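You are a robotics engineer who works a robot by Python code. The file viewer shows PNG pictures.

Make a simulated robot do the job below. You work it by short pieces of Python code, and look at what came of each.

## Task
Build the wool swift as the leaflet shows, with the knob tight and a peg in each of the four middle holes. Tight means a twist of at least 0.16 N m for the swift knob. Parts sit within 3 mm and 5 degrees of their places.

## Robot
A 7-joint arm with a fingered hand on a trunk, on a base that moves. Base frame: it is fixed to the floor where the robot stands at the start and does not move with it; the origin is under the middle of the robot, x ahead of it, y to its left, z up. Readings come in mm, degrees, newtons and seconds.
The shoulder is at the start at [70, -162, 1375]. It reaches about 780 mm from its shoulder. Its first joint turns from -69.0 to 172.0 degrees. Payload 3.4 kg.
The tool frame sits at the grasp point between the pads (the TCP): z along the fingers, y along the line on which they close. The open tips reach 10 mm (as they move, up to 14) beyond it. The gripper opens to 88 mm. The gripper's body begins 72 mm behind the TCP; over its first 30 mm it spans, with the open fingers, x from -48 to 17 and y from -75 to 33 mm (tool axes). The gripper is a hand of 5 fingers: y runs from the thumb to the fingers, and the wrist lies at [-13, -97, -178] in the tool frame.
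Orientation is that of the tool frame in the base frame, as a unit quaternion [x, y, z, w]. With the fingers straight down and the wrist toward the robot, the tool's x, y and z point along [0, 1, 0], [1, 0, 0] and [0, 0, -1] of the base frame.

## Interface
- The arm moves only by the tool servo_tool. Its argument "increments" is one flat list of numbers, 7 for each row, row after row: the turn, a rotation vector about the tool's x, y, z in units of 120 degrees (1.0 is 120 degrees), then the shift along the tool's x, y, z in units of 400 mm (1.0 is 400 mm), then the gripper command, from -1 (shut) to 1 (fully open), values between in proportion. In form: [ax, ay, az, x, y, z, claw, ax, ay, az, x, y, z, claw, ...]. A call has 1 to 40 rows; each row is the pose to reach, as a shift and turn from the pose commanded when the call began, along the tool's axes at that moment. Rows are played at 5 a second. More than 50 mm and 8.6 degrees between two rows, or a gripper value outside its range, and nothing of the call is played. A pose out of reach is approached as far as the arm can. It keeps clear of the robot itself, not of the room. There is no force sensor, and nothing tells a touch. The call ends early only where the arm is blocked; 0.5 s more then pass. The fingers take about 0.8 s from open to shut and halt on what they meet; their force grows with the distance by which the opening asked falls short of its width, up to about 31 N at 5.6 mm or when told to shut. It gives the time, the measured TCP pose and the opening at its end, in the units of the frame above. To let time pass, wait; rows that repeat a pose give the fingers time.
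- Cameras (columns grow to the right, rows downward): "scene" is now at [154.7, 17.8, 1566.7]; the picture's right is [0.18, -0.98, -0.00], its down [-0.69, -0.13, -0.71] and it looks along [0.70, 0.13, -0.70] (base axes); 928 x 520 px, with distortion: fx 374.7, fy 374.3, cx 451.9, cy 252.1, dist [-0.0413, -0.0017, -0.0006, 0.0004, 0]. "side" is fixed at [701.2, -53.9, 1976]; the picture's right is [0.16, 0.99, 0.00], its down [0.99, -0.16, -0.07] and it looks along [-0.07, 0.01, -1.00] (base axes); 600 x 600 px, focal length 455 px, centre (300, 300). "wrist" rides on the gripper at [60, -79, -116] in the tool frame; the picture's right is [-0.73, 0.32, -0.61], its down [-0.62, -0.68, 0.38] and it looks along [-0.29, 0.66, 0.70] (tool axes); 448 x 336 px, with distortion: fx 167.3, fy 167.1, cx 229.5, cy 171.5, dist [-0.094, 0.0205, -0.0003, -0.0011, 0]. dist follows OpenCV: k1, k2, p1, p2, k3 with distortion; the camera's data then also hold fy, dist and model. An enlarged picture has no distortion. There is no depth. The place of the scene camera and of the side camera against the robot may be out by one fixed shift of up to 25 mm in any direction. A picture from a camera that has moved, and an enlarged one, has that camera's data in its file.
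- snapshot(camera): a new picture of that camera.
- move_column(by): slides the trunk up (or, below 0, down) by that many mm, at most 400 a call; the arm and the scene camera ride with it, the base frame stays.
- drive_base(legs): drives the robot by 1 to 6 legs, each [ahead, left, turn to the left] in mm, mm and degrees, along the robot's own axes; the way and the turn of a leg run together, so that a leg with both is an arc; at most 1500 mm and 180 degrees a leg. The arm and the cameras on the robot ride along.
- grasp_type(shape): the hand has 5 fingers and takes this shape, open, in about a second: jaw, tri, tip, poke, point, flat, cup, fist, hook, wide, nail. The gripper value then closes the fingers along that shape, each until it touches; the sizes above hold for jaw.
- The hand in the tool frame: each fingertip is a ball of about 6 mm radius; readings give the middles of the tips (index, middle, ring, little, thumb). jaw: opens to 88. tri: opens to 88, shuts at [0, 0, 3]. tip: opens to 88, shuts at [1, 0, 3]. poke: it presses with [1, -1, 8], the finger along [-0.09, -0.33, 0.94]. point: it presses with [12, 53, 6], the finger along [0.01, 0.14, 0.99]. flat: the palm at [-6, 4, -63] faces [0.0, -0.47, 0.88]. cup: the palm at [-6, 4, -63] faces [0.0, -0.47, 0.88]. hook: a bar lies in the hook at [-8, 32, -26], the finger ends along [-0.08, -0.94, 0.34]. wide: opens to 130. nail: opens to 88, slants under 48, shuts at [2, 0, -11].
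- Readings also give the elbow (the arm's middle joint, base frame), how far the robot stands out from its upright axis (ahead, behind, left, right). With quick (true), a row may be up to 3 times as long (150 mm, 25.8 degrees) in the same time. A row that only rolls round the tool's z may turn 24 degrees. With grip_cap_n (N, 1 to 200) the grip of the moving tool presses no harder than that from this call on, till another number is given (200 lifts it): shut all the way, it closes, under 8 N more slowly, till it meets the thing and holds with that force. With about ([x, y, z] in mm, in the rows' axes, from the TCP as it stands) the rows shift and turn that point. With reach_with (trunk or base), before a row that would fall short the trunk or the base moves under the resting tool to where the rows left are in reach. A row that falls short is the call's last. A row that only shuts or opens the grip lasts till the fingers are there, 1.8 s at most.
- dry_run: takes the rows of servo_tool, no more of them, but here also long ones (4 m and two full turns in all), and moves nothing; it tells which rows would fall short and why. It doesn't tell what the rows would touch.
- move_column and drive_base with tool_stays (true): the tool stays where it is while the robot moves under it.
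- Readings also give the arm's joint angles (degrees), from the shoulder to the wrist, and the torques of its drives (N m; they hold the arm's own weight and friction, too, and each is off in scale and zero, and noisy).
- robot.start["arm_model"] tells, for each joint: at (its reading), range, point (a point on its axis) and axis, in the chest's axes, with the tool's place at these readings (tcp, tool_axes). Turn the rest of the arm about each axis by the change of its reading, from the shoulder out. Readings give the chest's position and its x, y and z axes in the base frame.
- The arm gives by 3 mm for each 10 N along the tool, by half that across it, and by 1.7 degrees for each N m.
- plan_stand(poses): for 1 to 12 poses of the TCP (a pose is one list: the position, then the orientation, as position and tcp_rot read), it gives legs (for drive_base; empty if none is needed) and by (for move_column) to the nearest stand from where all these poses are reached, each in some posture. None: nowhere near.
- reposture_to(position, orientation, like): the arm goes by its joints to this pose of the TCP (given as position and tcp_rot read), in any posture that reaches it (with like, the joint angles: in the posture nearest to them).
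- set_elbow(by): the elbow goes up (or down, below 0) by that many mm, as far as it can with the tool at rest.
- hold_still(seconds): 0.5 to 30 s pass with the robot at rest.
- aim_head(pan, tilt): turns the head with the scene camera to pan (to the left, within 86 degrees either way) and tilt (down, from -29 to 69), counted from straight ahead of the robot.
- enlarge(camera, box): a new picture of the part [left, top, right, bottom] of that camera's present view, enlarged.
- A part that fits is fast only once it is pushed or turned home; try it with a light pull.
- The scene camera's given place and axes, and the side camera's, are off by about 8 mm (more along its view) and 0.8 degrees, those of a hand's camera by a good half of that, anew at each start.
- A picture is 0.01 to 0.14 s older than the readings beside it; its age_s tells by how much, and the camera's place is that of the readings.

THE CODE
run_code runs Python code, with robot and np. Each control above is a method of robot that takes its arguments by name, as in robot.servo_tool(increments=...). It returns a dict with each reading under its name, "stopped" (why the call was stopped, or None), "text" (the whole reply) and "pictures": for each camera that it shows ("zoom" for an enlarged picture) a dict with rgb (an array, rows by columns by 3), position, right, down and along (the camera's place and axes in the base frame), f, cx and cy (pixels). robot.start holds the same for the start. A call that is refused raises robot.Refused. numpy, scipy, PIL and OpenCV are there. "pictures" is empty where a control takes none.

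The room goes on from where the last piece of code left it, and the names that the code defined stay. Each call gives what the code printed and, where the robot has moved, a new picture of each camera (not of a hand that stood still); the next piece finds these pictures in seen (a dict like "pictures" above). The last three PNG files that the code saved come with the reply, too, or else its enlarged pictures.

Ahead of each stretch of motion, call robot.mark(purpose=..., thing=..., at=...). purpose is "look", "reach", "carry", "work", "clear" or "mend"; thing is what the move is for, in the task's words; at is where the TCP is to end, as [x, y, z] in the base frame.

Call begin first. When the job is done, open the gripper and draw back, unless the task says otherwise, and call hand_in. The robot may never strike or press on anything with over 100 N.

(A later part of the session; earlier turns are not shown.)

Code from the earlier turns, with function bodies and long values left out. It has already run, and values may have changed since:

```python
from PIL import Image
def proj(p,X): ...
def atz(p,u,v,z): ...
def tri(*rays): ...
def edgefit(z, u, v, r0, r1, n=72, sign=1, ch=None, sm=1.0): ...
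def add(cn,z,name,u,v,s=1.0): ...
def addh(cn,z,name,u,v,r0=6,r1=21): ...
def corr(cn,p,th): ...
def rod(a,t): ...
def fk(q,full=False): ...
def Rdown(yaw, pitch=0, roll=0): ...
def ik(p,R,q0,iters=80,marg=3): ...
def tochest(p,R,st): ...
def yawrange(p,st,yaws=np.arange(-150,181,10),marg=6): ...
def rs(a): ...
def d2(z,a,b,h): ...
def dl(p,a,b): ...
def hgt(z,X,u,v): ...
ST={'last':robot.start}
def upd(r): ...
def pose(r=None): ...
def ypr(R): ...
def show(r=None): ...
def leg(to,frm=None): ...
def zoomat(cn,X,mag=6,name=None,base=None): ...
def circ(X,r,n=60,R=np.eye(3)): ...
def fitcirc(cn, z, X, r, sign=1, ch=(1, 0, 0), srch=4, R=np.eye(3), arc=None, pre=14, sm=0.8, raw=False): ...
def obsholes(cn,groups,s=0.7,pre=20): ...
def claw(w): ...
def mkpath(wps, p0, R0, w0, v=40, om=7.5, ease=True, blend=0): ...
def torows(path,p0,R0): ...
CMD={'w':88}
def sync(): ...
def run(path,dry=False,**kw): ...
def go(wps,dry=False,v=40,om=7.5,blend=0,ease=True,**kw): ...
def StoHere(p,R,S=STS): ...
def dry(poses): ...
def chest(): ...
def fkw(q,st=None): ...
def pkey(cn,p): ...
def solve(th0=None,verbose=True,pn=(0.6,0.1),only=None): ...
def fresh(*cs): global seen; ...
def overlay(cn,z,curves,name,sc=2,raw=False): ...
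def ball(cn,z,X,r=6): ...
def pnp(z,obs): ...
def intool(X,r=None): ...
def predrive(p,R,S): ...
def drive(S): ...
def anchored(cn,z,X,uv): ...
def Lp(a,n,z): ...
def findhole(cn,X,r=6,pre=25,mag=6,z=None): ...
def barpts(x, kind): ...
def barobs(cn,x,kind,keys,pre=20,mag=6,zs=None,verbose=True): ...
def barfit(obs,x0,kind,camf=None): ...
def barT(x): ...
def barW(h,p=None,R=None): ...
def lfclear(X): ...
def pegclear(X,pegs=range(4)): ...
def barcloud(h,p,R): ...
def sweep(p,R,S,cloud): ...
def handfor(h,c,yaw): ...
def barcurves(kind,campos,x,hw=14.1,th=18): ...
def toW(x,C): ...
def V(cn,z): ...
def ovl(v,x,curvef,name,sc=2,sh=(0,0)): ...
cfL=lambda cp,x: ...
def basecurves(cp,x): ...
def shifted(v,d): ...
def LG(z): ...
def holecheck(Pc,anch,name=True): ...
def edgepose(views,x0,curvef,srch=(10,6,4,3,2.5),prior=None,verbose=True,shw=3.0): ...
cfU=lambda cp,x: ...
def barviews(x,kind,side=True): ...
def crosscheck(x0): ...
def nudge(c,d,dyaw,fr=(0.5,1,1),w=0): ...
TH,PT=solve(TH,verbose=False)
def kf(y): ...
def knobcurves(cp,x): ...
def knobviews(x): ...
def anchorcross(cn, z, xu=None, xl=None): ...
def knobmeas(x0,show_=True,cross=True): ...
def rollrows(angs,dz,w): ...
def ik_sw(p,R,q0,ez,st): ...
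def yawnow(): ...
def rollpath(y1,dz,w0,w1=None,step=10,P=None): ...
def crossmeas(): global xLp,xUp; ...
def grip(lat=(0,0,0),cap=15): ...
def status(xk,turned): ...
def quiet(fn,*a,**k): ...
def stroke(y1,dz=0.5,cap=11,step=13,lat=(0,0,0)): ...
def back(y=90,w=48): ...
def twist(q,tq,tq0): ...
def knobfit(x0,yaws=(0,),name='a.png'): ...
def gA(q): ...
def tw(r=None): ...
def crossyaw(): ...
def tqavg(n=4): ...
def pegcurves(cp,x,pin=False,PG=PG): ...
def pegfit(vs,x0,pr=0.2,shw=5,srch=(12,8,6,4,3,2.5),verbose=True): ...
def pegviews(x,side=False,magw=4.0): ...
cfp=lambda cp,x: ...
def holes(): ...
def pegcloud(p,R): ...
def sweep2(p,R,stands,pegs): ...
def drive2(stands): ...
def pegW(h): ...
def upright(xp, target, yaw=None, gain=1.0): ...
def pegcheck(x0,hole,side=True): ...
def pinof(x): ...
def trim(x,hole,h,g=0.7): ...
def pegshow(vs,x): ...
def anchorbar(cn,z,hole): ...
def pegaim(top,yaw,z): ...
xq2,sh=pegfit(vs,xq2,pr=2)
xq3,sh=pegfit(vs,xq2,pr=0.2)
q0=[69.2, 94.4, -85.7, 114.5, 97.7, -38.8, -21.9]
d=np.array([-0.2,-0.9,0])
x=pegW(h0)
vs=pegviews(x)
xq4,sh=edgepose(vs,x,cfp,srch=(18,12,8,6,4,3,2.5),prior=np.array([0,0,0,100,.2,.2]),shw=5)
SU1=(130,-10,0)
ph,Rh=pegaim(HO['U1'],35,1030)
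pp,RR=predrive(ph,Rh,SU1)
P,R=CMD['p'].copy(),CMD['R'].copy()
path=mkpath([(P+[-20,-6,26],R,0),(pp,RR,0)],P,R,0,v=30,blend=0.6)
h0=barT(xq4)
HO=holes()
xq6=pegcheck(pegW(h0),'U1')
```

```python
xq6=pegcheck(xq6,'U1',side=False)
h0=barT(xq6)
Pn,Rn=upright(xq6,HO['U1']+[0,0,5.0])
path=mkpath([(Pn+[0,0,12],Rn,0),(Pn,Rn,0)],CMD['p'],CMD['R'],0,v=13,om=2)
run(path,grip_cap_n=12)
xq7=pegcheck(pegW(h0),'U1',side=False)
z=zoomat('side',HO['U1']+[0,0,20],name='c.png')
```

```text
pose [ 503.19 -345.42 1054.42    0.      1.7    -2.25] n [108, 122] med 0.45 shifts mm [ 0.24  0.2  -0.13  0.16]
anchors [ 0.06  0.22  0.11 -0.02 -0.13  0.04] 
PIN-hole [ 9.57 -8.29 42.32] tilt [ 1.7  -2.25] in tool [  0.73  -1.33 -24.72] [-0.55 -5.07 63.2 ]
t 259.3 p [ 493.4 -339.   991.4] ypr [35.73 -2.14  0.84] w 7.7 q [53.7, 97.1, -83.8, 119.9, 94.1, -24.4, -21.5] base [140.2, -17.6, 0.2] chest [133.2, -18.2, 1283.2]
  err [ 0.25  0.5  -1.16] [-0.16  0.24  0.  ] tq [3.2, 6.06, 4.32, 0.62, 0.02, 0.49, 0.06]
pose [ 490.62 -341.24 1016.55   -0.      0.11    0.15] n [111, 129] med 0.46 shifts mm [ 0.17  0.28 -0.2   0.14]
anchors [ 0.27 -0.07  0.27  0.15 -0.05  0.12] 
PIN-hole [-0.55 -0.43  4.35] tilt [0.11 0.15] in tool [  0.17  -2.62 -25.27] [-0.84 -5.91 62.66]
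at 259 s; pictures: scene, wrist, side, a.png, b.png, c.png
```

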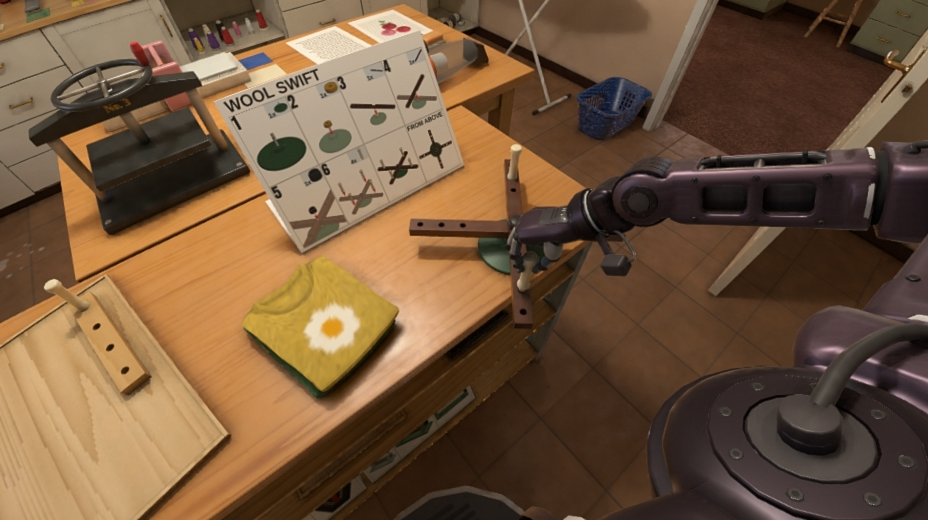

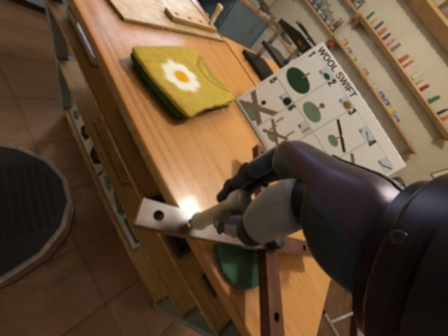

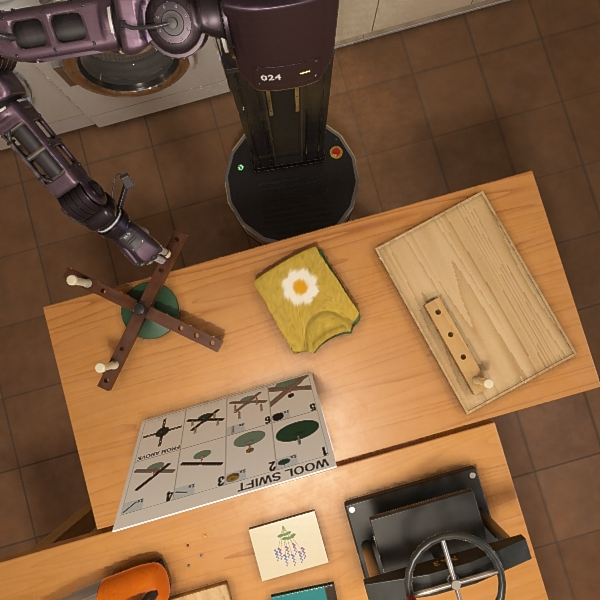

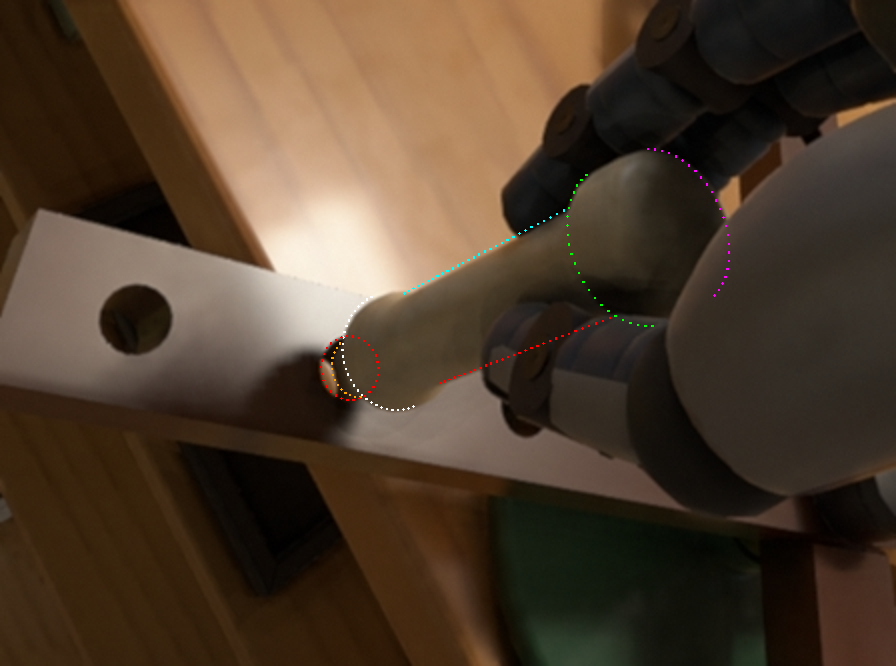

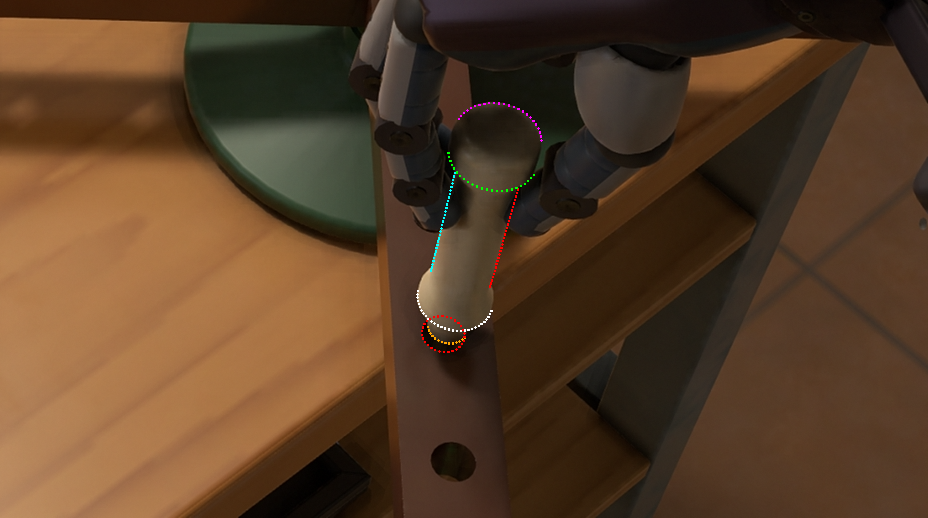

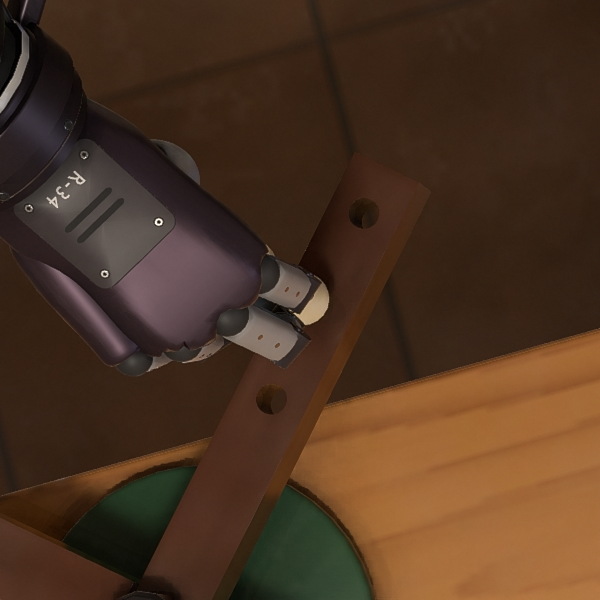

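```python
v,mv=anchorbar('side',zoomat('side',HO['U1']+[0,0,20]),'U1'); print(mv)
def cfcol(cp,x):
    C=pegcurves(cp,x); return [C[4]]
x,sh=edgepose([v],xq7,cfcol,srch=(6,4,3,2.5),prior=np.array([1000.]*6),shw=0.1)
cc=dict(v[0]); cc['rgb']=v[1]; overlay(None,cc,[toW(xq7,C) for C in cfp(cc['position'],xq7)]+[circ(HO['U1'],5.85,30)],'t.png',sc=1,raw=True)
Image.open('t.png').crop((240,230,390,380)).resize((750,750),Image.BICUBIC).save('a.png'); print(sh)
```

```text
[ 0.07 -0.09 -0.  ]
pose [ 490.62 -341.24 1016.55   -0.      0.11    0.15] n [28] med 0.04 shifts mm [0.14 0.61]
[[0.39 1.73]]
at 259 s; pictures: t.png, a.png
```

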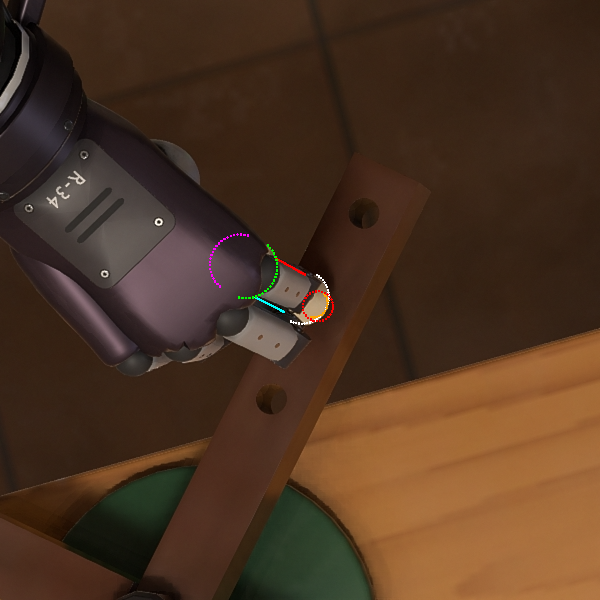

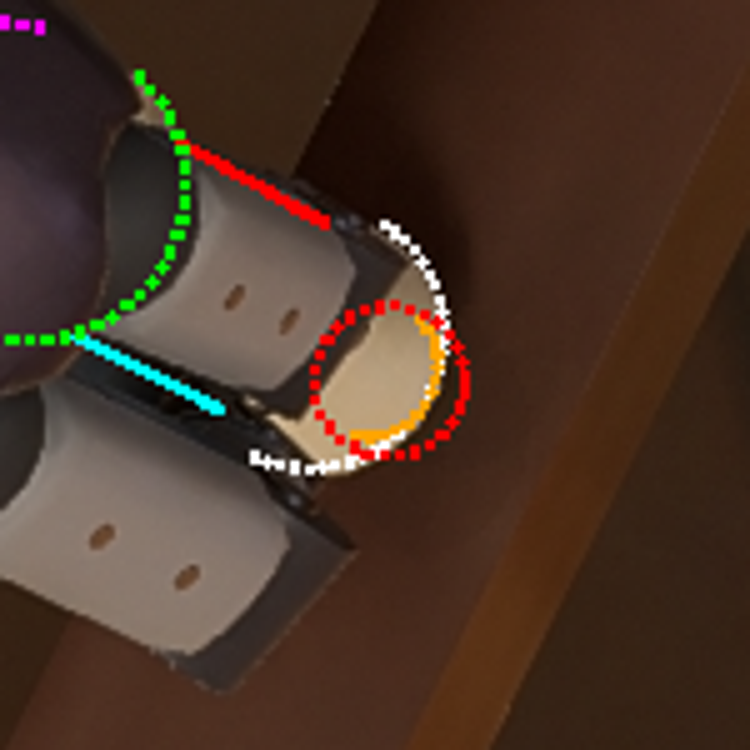

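```python
h0=barT(xq7)
P,R=CMD['p'].copy(),CMD['R'].copy(); d=np.array([0.15,0.4,0])
run([(P+d+[0,0,-z],R,0) for z in (1.8,4,6.5,9)],grip_cap_n=12)
print(tw())
xq8=pegcheck(pegW(h0),'U1',side=False)
```

```text
t 260.4 p [ 493.  -339.5  982.9] ypr [35.73 -2.14  0.84] w 7.7 q [53.0, 96.2, -84.5, 119.2, 93.0, -23.0, -21.1] base [140.2, -17.6, 0.2] chest [133.1, -18.2, 1283.2]
  err [-0.3  -0.4  -0.66] [-0.16  0.24  0.  ] tq [3.14, 6.06, 4.18, 0.99, 0.03, 0.52, 0.06]
(0.059, array([-0.6, -0.2,  0.2]))
pose [ 491.12 -340.32 1007.83    0.      0.29    0.13] n [104, 110] med 0.45 shifts mm [ 0.01  0.22 -0.15  0.02]
anchors [-0.43 -1.02 -0.72  0.14 -0.06  0.11] 
PIN-hole [-0.34  0.47 -4.37] tilt [0.29 0.13] in tool [  0.8   -1.08 -24.98] [-0.06 -4.62 62.95]
at 260 s; pictures: scene, wrist, side, t.png, a.png, b.png
```

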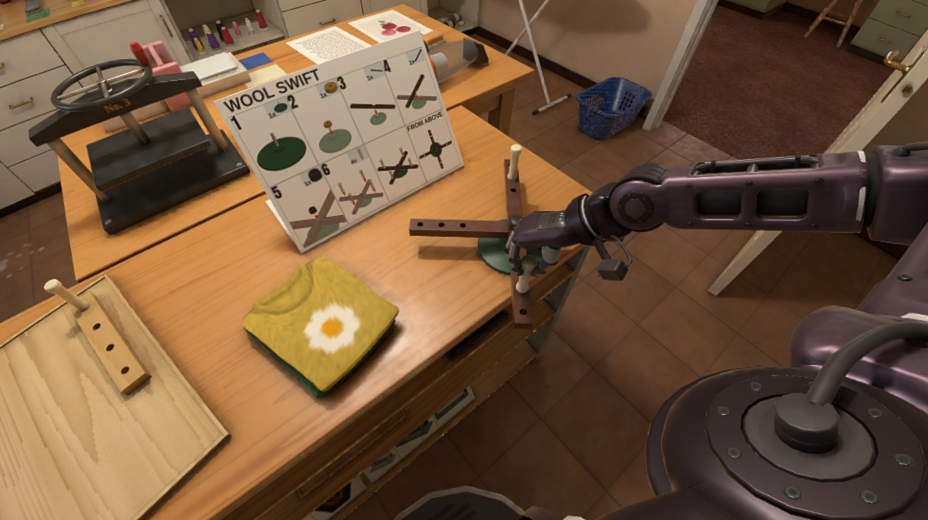

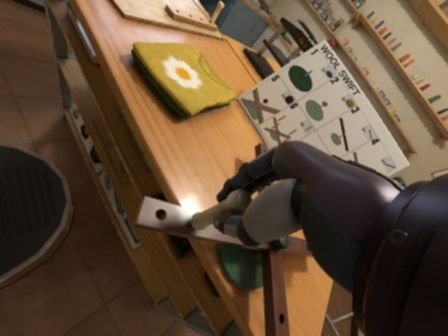

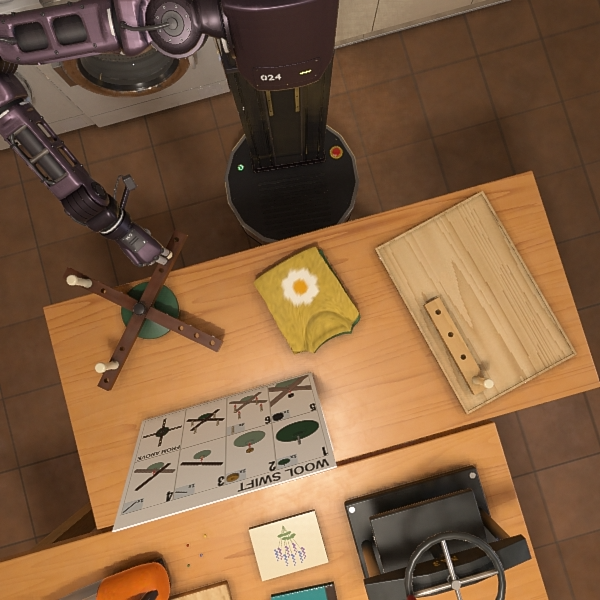

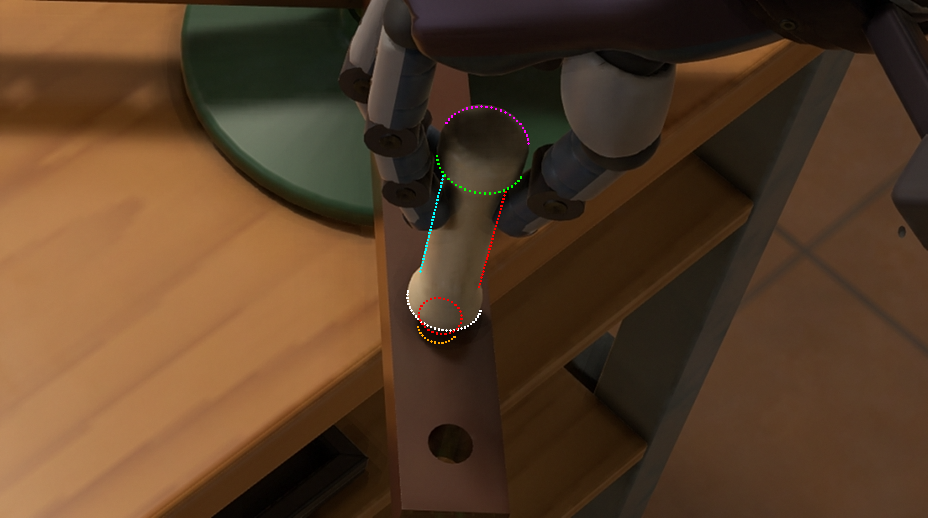

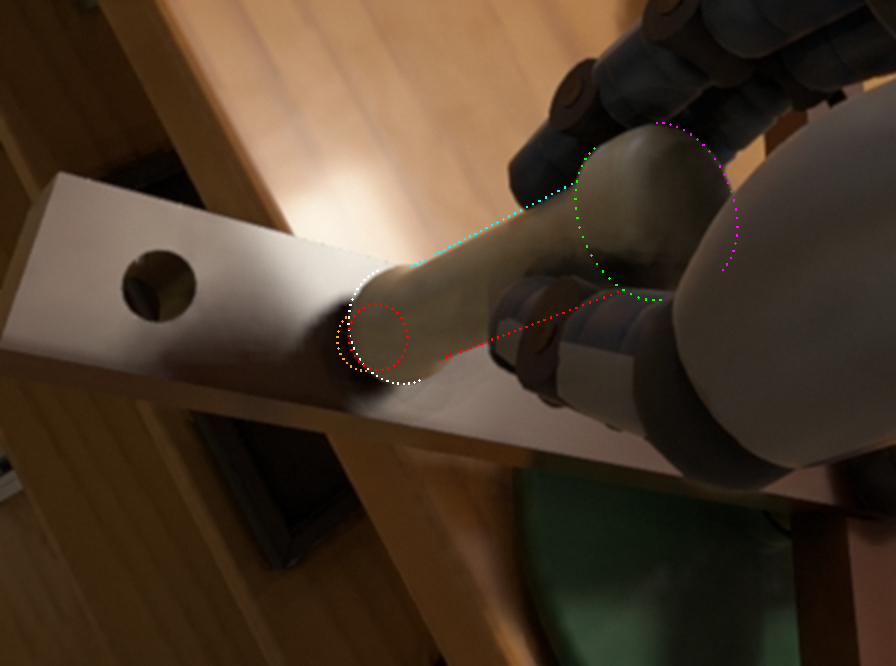

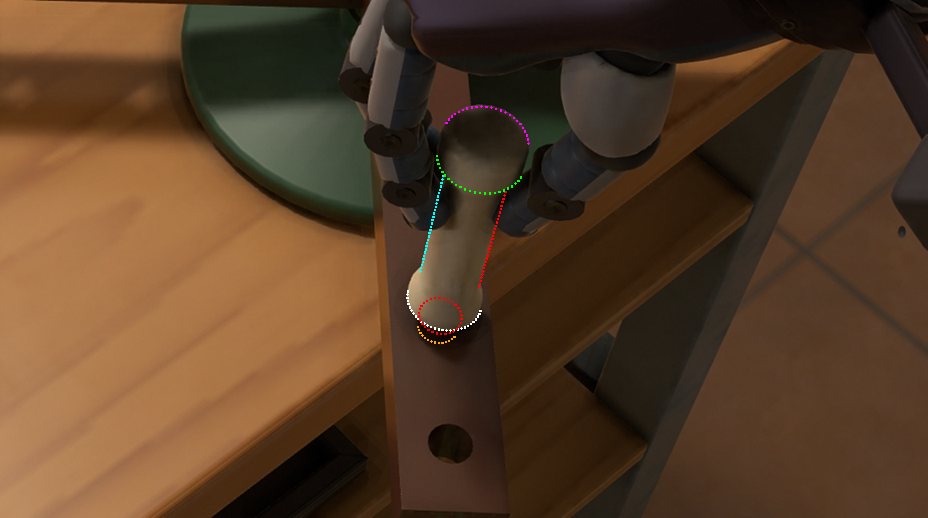

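```python
h0=barT(xq8)
P,R=CMD['p'].copy(),CMD['R'].copy()
run([(P+[0,0,-z],R,0) for z in (3.5,7.2,10.1)],grip_cap_n=12)
print(tw())
xq9=pegcheck(pegW(h0),'U1',side=False)
PT['peg3']=np.array([884.2,322.7,963.4])
q0=[62.8, 69.3, -87.3, 69.3, 122.5, -38.3, -56.2]
for S in [(150,200,50),(150,220,55),(145,230,60),(150,240,50),(145,260,55)]:
    out=[]
    for yaw in (30,40,50,60):
        ok=[]
        for z in (937,1030):
            p,R=pegaim(PT['peg3'],yaw,z); q,o=ik(*tochest(p,R,(*S,1285.7)),q0); ok.append(f'{q[3]:.0f}' if o else '--')
        out.append(f'{yaw}:'+'/'.join(ok))
    pp,RR=predrive(*pegaim(PT['peg3'],45,1040),S)
    print(S,out,pp,sweep2(pp,RR,[S],[3]),sweep2(pp,RR,[(125,130,25),S],[3]))
```

```text
t 261.2 p [ 493.4 -340.3  972.7] ypr [35.73 -2.14  0.84] w 7.7 q [52.0, 95.3, -85.4, 118.2, 92.6, -21.5, -21.6] base [140.2, -17.6, 0.2] chest [133.0, -18.1, 1283.2]
  err [ 0.1  -1.2  -0.76] [-0.16  0.24  0.  ] tq [3.24, 5.96, 3.85, 0.54, -0.01, 0.58, 0.07]
(0.096, array([-1.3, -0.2,  0.2]))
pose [ 491.26 -341.11  999.22    0.      0.35   -0.05] n [101, 111] med 0.32 shifts mm [-0.07  0.16 -0.12 -0.07]
anchors [-0.33  0.88 -0.12  0.91 -0.84  0.94] 
PIN-hole [ -0.29  -0.6  -12.98] tilt [ 0.35 -0.05] in tool [  0.98  -1.22 -26.57] [-0.05 -4.99 61.34]
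(150, 200, 50) ['30:55/65', '40:50/61', '50:43/56', '60:31/48'] [ 710.93 -501.45 1040.  ] [ 0.36 14.6  34.12] [14.85 14.6  43.77]
(150, 220, 55) ['30:60/70', '40:55/66', '50:48/60', '60:39/53'] [ 650.25 -560.88 1040.  ] [ 0.44 14.6  28.28] [14.88 14.6  41.46]
(145, 230, 60) ['30:60/70', '40:55/66', '50:48/60', '60:38/52'] [ 594.83 -612.62 1040.  ] [ 0.37 14.6  26.91] [14.32 14.6  45.27]
(150, 240, 50) ['30:58/69', '40:53/64', '50:46/59', '60:36/51'] [ 680.38 -527.27 1040.  ] [ 0.71 14.6  27.16] [16.51 14.6  39.16]
(145, 260, 55) ['30:60/70', '40:54/65', '50:47/59', '60:36/51'] [ 620.45 -588.02 1040.  ] [ 0.98 14.6  24.01] [14.94 14.6  41.82]
at 261 s; pictures: scene, wrist, side, t.png, a.png, b.png
```

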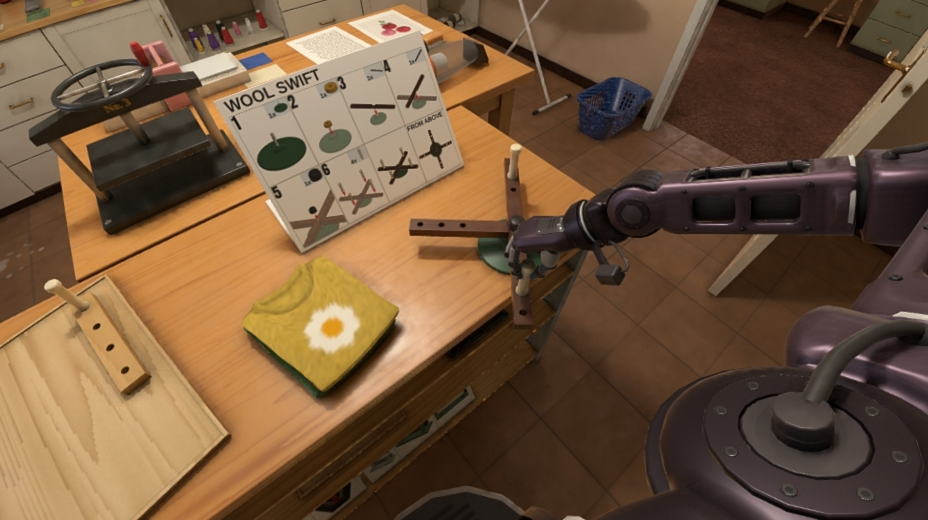

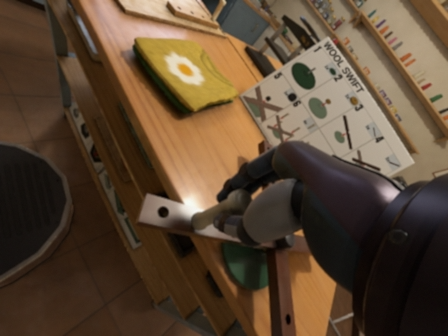

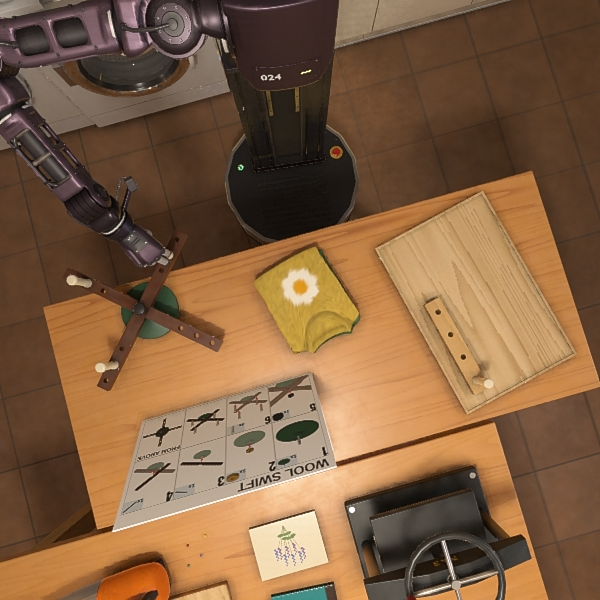

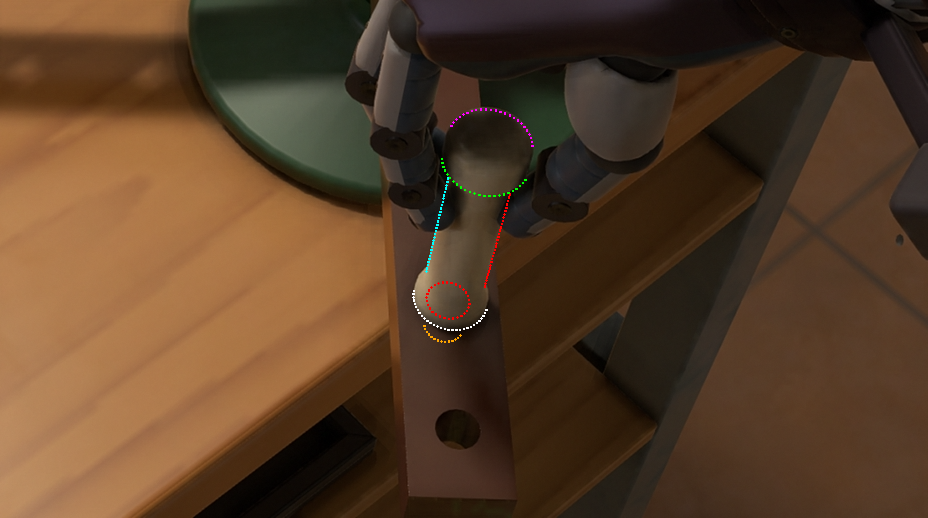

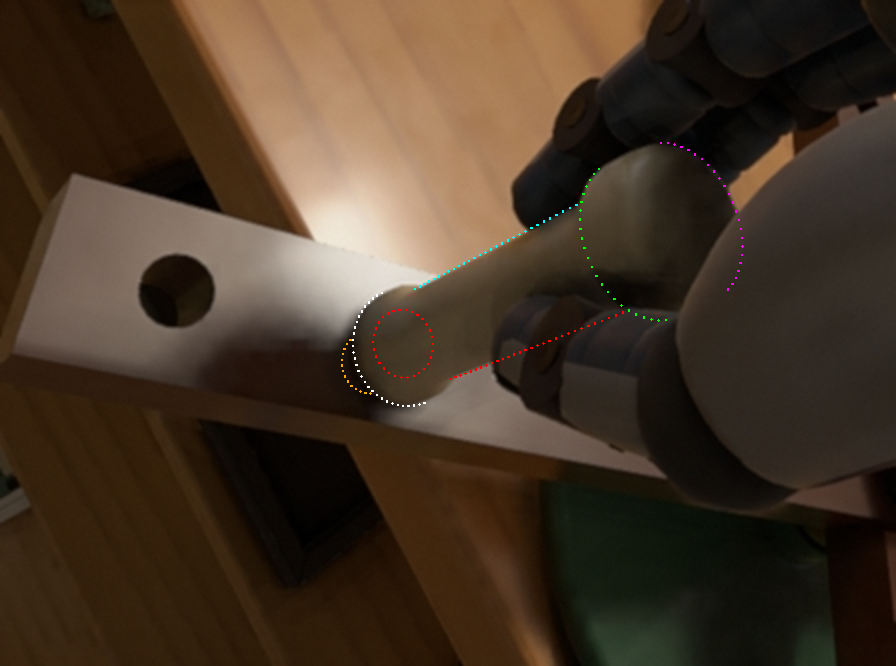

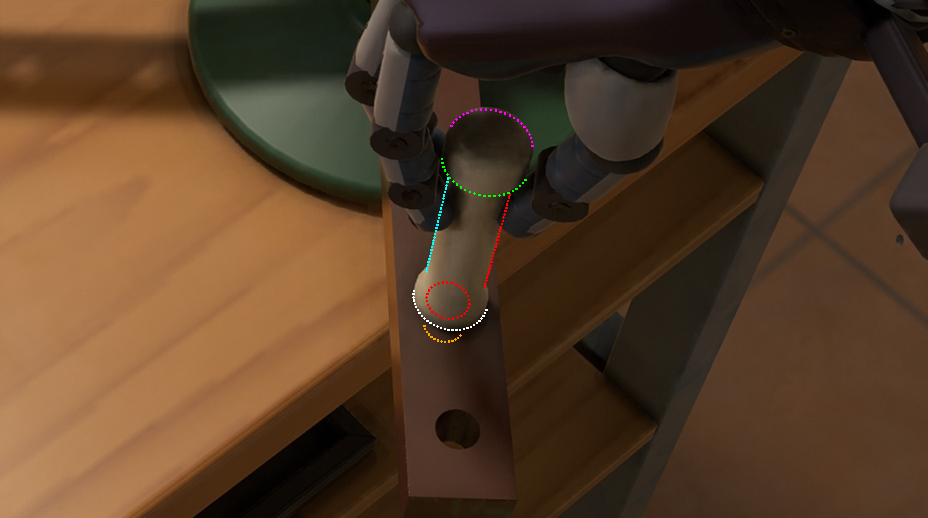

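```python
P,R=CMD['p'].copy(),CMD['R'].copy()
pp=P+[6,2,66]; RR=Rdown(30)
robot.mark(purpose='clear',thing='third peg',at=[float(a) for a in pp])
path=[(P+[0,0,0.5],R,47),(P+[0,0,1],R,47),(P+[0,0,14],R,47),(P+[0,0,38],R,47),(P+[2,1,58],Rdown(33),47),(pp,RR,47)]
run(path)
xU1=pegcheck(np.r_[HO['U1']+[0,0,75],0,0,0],'U1',side=False)
ST3=(150,220,55); p_,R_=pose()
for st in ([ST3],[(135,100,27),ST3]): print(sweep2(p_,R_,st,[3]))
```

```text
t 264.6 p [ 496.9 -337.2 1039.7] ypr [29.74 -0.16 -0.04] w 47.0 q [56.0, 99.9, -75.5, 126.2, 84.1, -34.3, -1.8] base [140.2, -17.6, 0.2] chest [133.0, -18.1, 1283.2]
  err [-2.4  -0.1   0.24] [ 0.04 -0.16 -0.26] tq [2.89, 5.45, 4.37, 0.59, 0.0, 0.57, 0.03]
pose [ 491.53 -341.57  999.52   -0.      0.65    0.64] n [116, 126] med 0.26 shifts mm [-0.01  0.04  0.03 -0.03]
anchors [-0.24  0.8  -0.15  0.69  0.67  0.19] 
PIN-hole [ -0.47  -0.01 -12.67] tilt [0.65 0.64] in tool [-1.11 -6.94 40.16] [  0.3   -7.56 128.15]
[202.38 227.82  28.28]
[233.88 234.38  41.46]
at 265 s; pictures: scene, wrist, side, t.png, a.png, b.png
```

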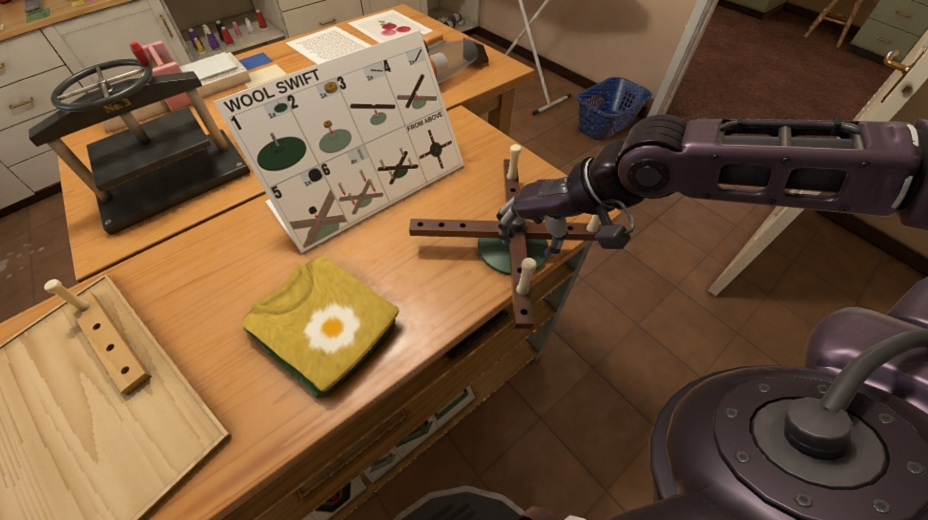

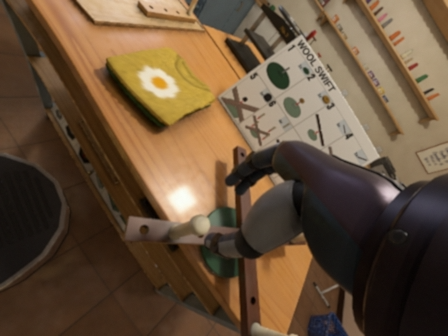

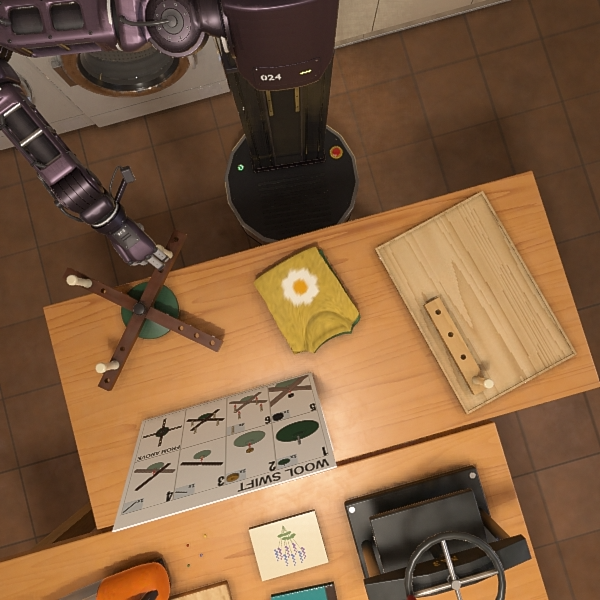

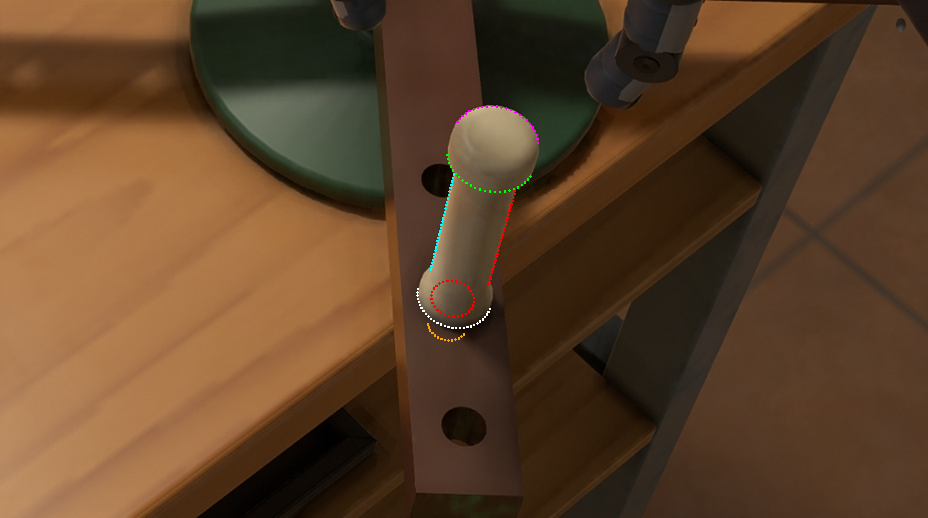

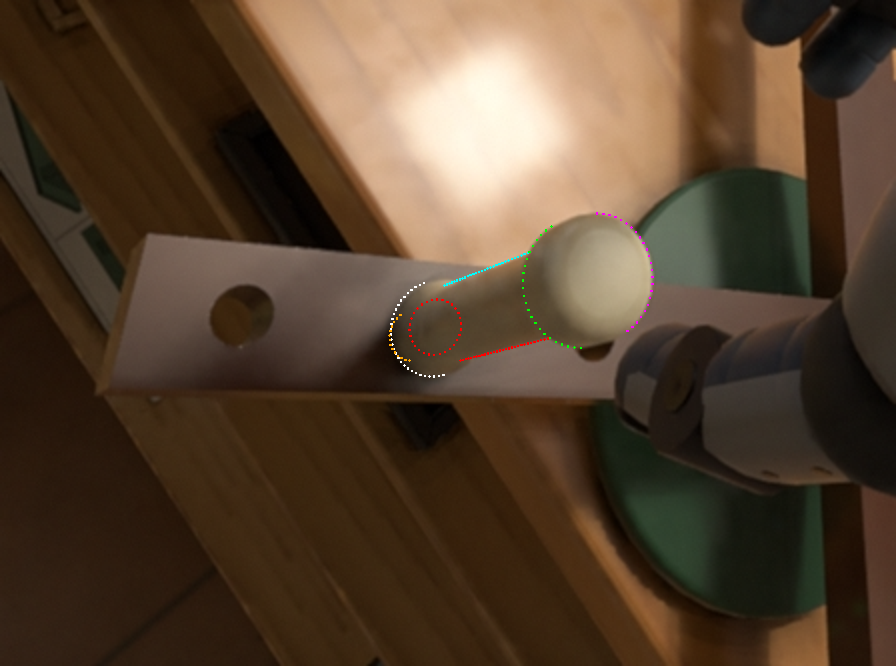

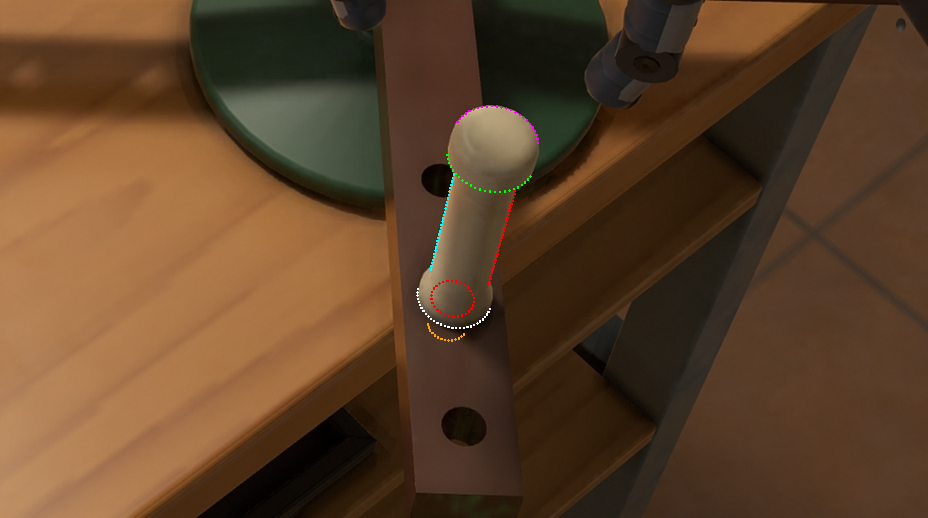

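```python
robot.mark(purpose='reach',thing='fourth peg',at=[888.,324.,937.4])
drive2([(135,100,27),ST3]); CMD['w']=47
pg,Rg=pegaim(PT['peg3'],45,995)
path=mkpath([(pg+[-30,0,12],Rg,47),(pg,Rg,47)],CMD['p'],CMD['R'],47,v=38,blend=0.5)
r=run(path+[(np.r_[pg[:2],965],Rg,47),(np.r_[pg[:2],936],Rg,47)],dry=True)
if 'every row is in reach' in r['text']:
    run(path)
    fresh('wrist','scene','side')
    x0=np.r_[PT['peg3'],0,0,0]
    vs=pegviews(x0); xq,sh=pegfit(vs,x0,pr=2,srch=(24,16,12,8,6,4,3,2.5))
    pegshow(vs,xq); print(xq,intool(xq[:3]))
```

```text
t 268.0 p [ 619.6  322.6 1039.6] ypr [83.35 -0.12 -0.11] w 47.0 q [56.0, 99.9, -75.5, 126.2, 84.1, -34.3, -1.8] base [143.6, 215.0, 54.1] chest [147.1, 218.4, 1282.9]
11 rows: every row is in reach
fingertips at the last pose, as now bent (base frame): [[904.0, 350.0, 933.0], [914.0, 339.0, 933.0], [899.0, 305.0, 983.0], [905.0, 297.0, 988.0], [867.0, 302.0, 934.0]]
t 270.5 p [889.7 323.3 992.2] ypr [45.18 -0.15 -0.06] w 47.0 q [58.4, 70.5, -67.3, 57.4, 90.7, -41.4, -8.6] base [143.6, 215.1, 54.1] chest [147.4, 218.2, 1282.9]
  err [ 1.75 -0.32 -2.8 ] [ 0.06 -0.15  0.18] tq [7.76, 7.16, 4.32, 0.04, 0.06, 0.48, 0.01]
pose [883.99 323.17 963.95  -0.     0.3   -0.07] n [70, 114] med 0.43 shifts mm [ 0.04  0.05 -0.06 -0.  ]
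[883.99 323.17 963.95  -0.     0.3   -0.07] [ 3.99 -4.19 28.23]
at 271 s; pictures: scene, wrist, side, a.png, b.png
```

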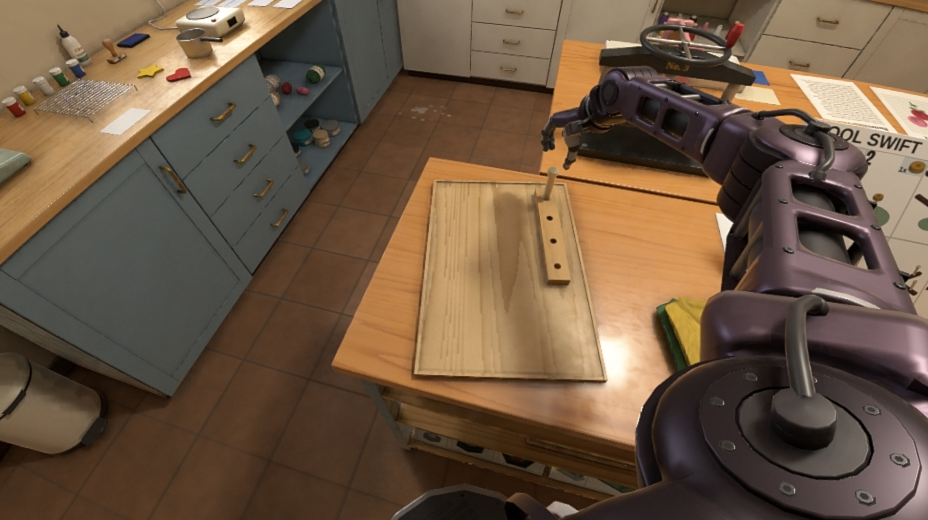

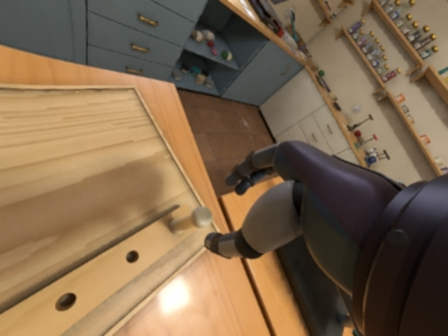

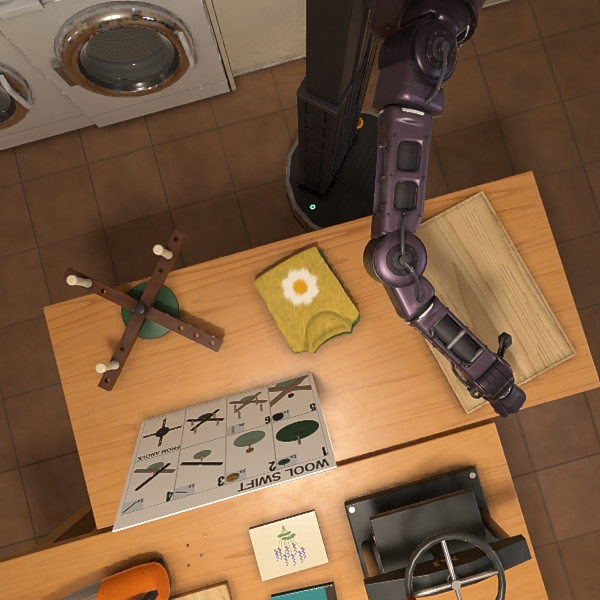

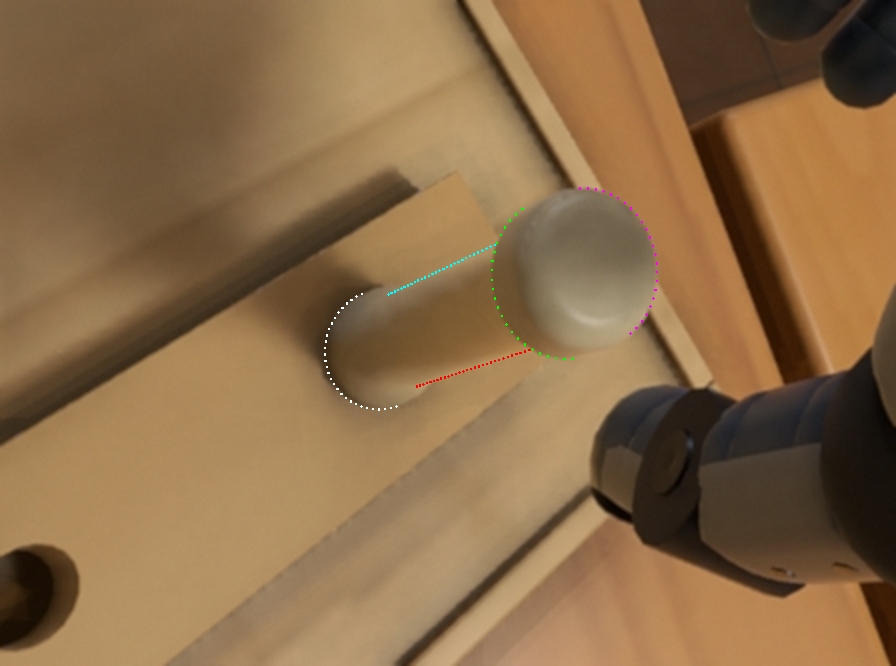

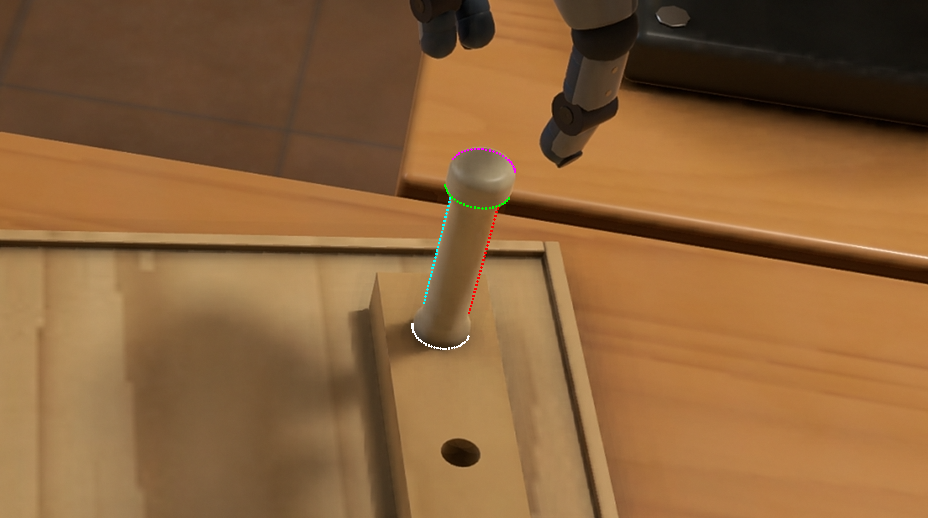

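```python
P,R=CMD['p'].copy(),CMD['R'].copy(); Pn=P+R@np.array([2.8,-0.9,53.7])
run([(P+(Pn-P)*[a,a,b],R,47) for a,b in ((0.7,0.22),(1,0.6),(1,0.88),(1,1))])
fresh('wrist','scene')
vs=pegviews(xq); xq2,sh=pegfit(vs,xq,pr=2); pegshow(vs,xq2); print(xq2,intool(xq2[:3]),intool(pinof(xq2)))
```

```text
t 271.8 p [886.3 326.8 940.6] ypr [45.18 -0.11  0.04] w 47.0 q [54.2, 66.7, -70.4, 52.1, 95.8, -34.3, -12.8] base [143.6, 215.1, 54.1] chest [147.5, 218.3, 1283.3]
  err [ 0.97  1.84 -0.7 ] [ 0.11 -0.04  0.18] tq [8.08, 6.89, 3.76, 0.13, -0.01, 0.53, 0.07]
pose [883.95 323.1  963.36  -0.     0.13   0.03] n [101, 118] med 0.45 shifts mm [-0.17  0.17 -0.04 -0.26]
[883.95 323.1  963.36  -0.     0.13   0.03] [ -0.92  -4.23 -22.76] [-0.82 -4.51 65.24]
at 272 s; pictures: scene, wrist, side, a.png, b.png
```

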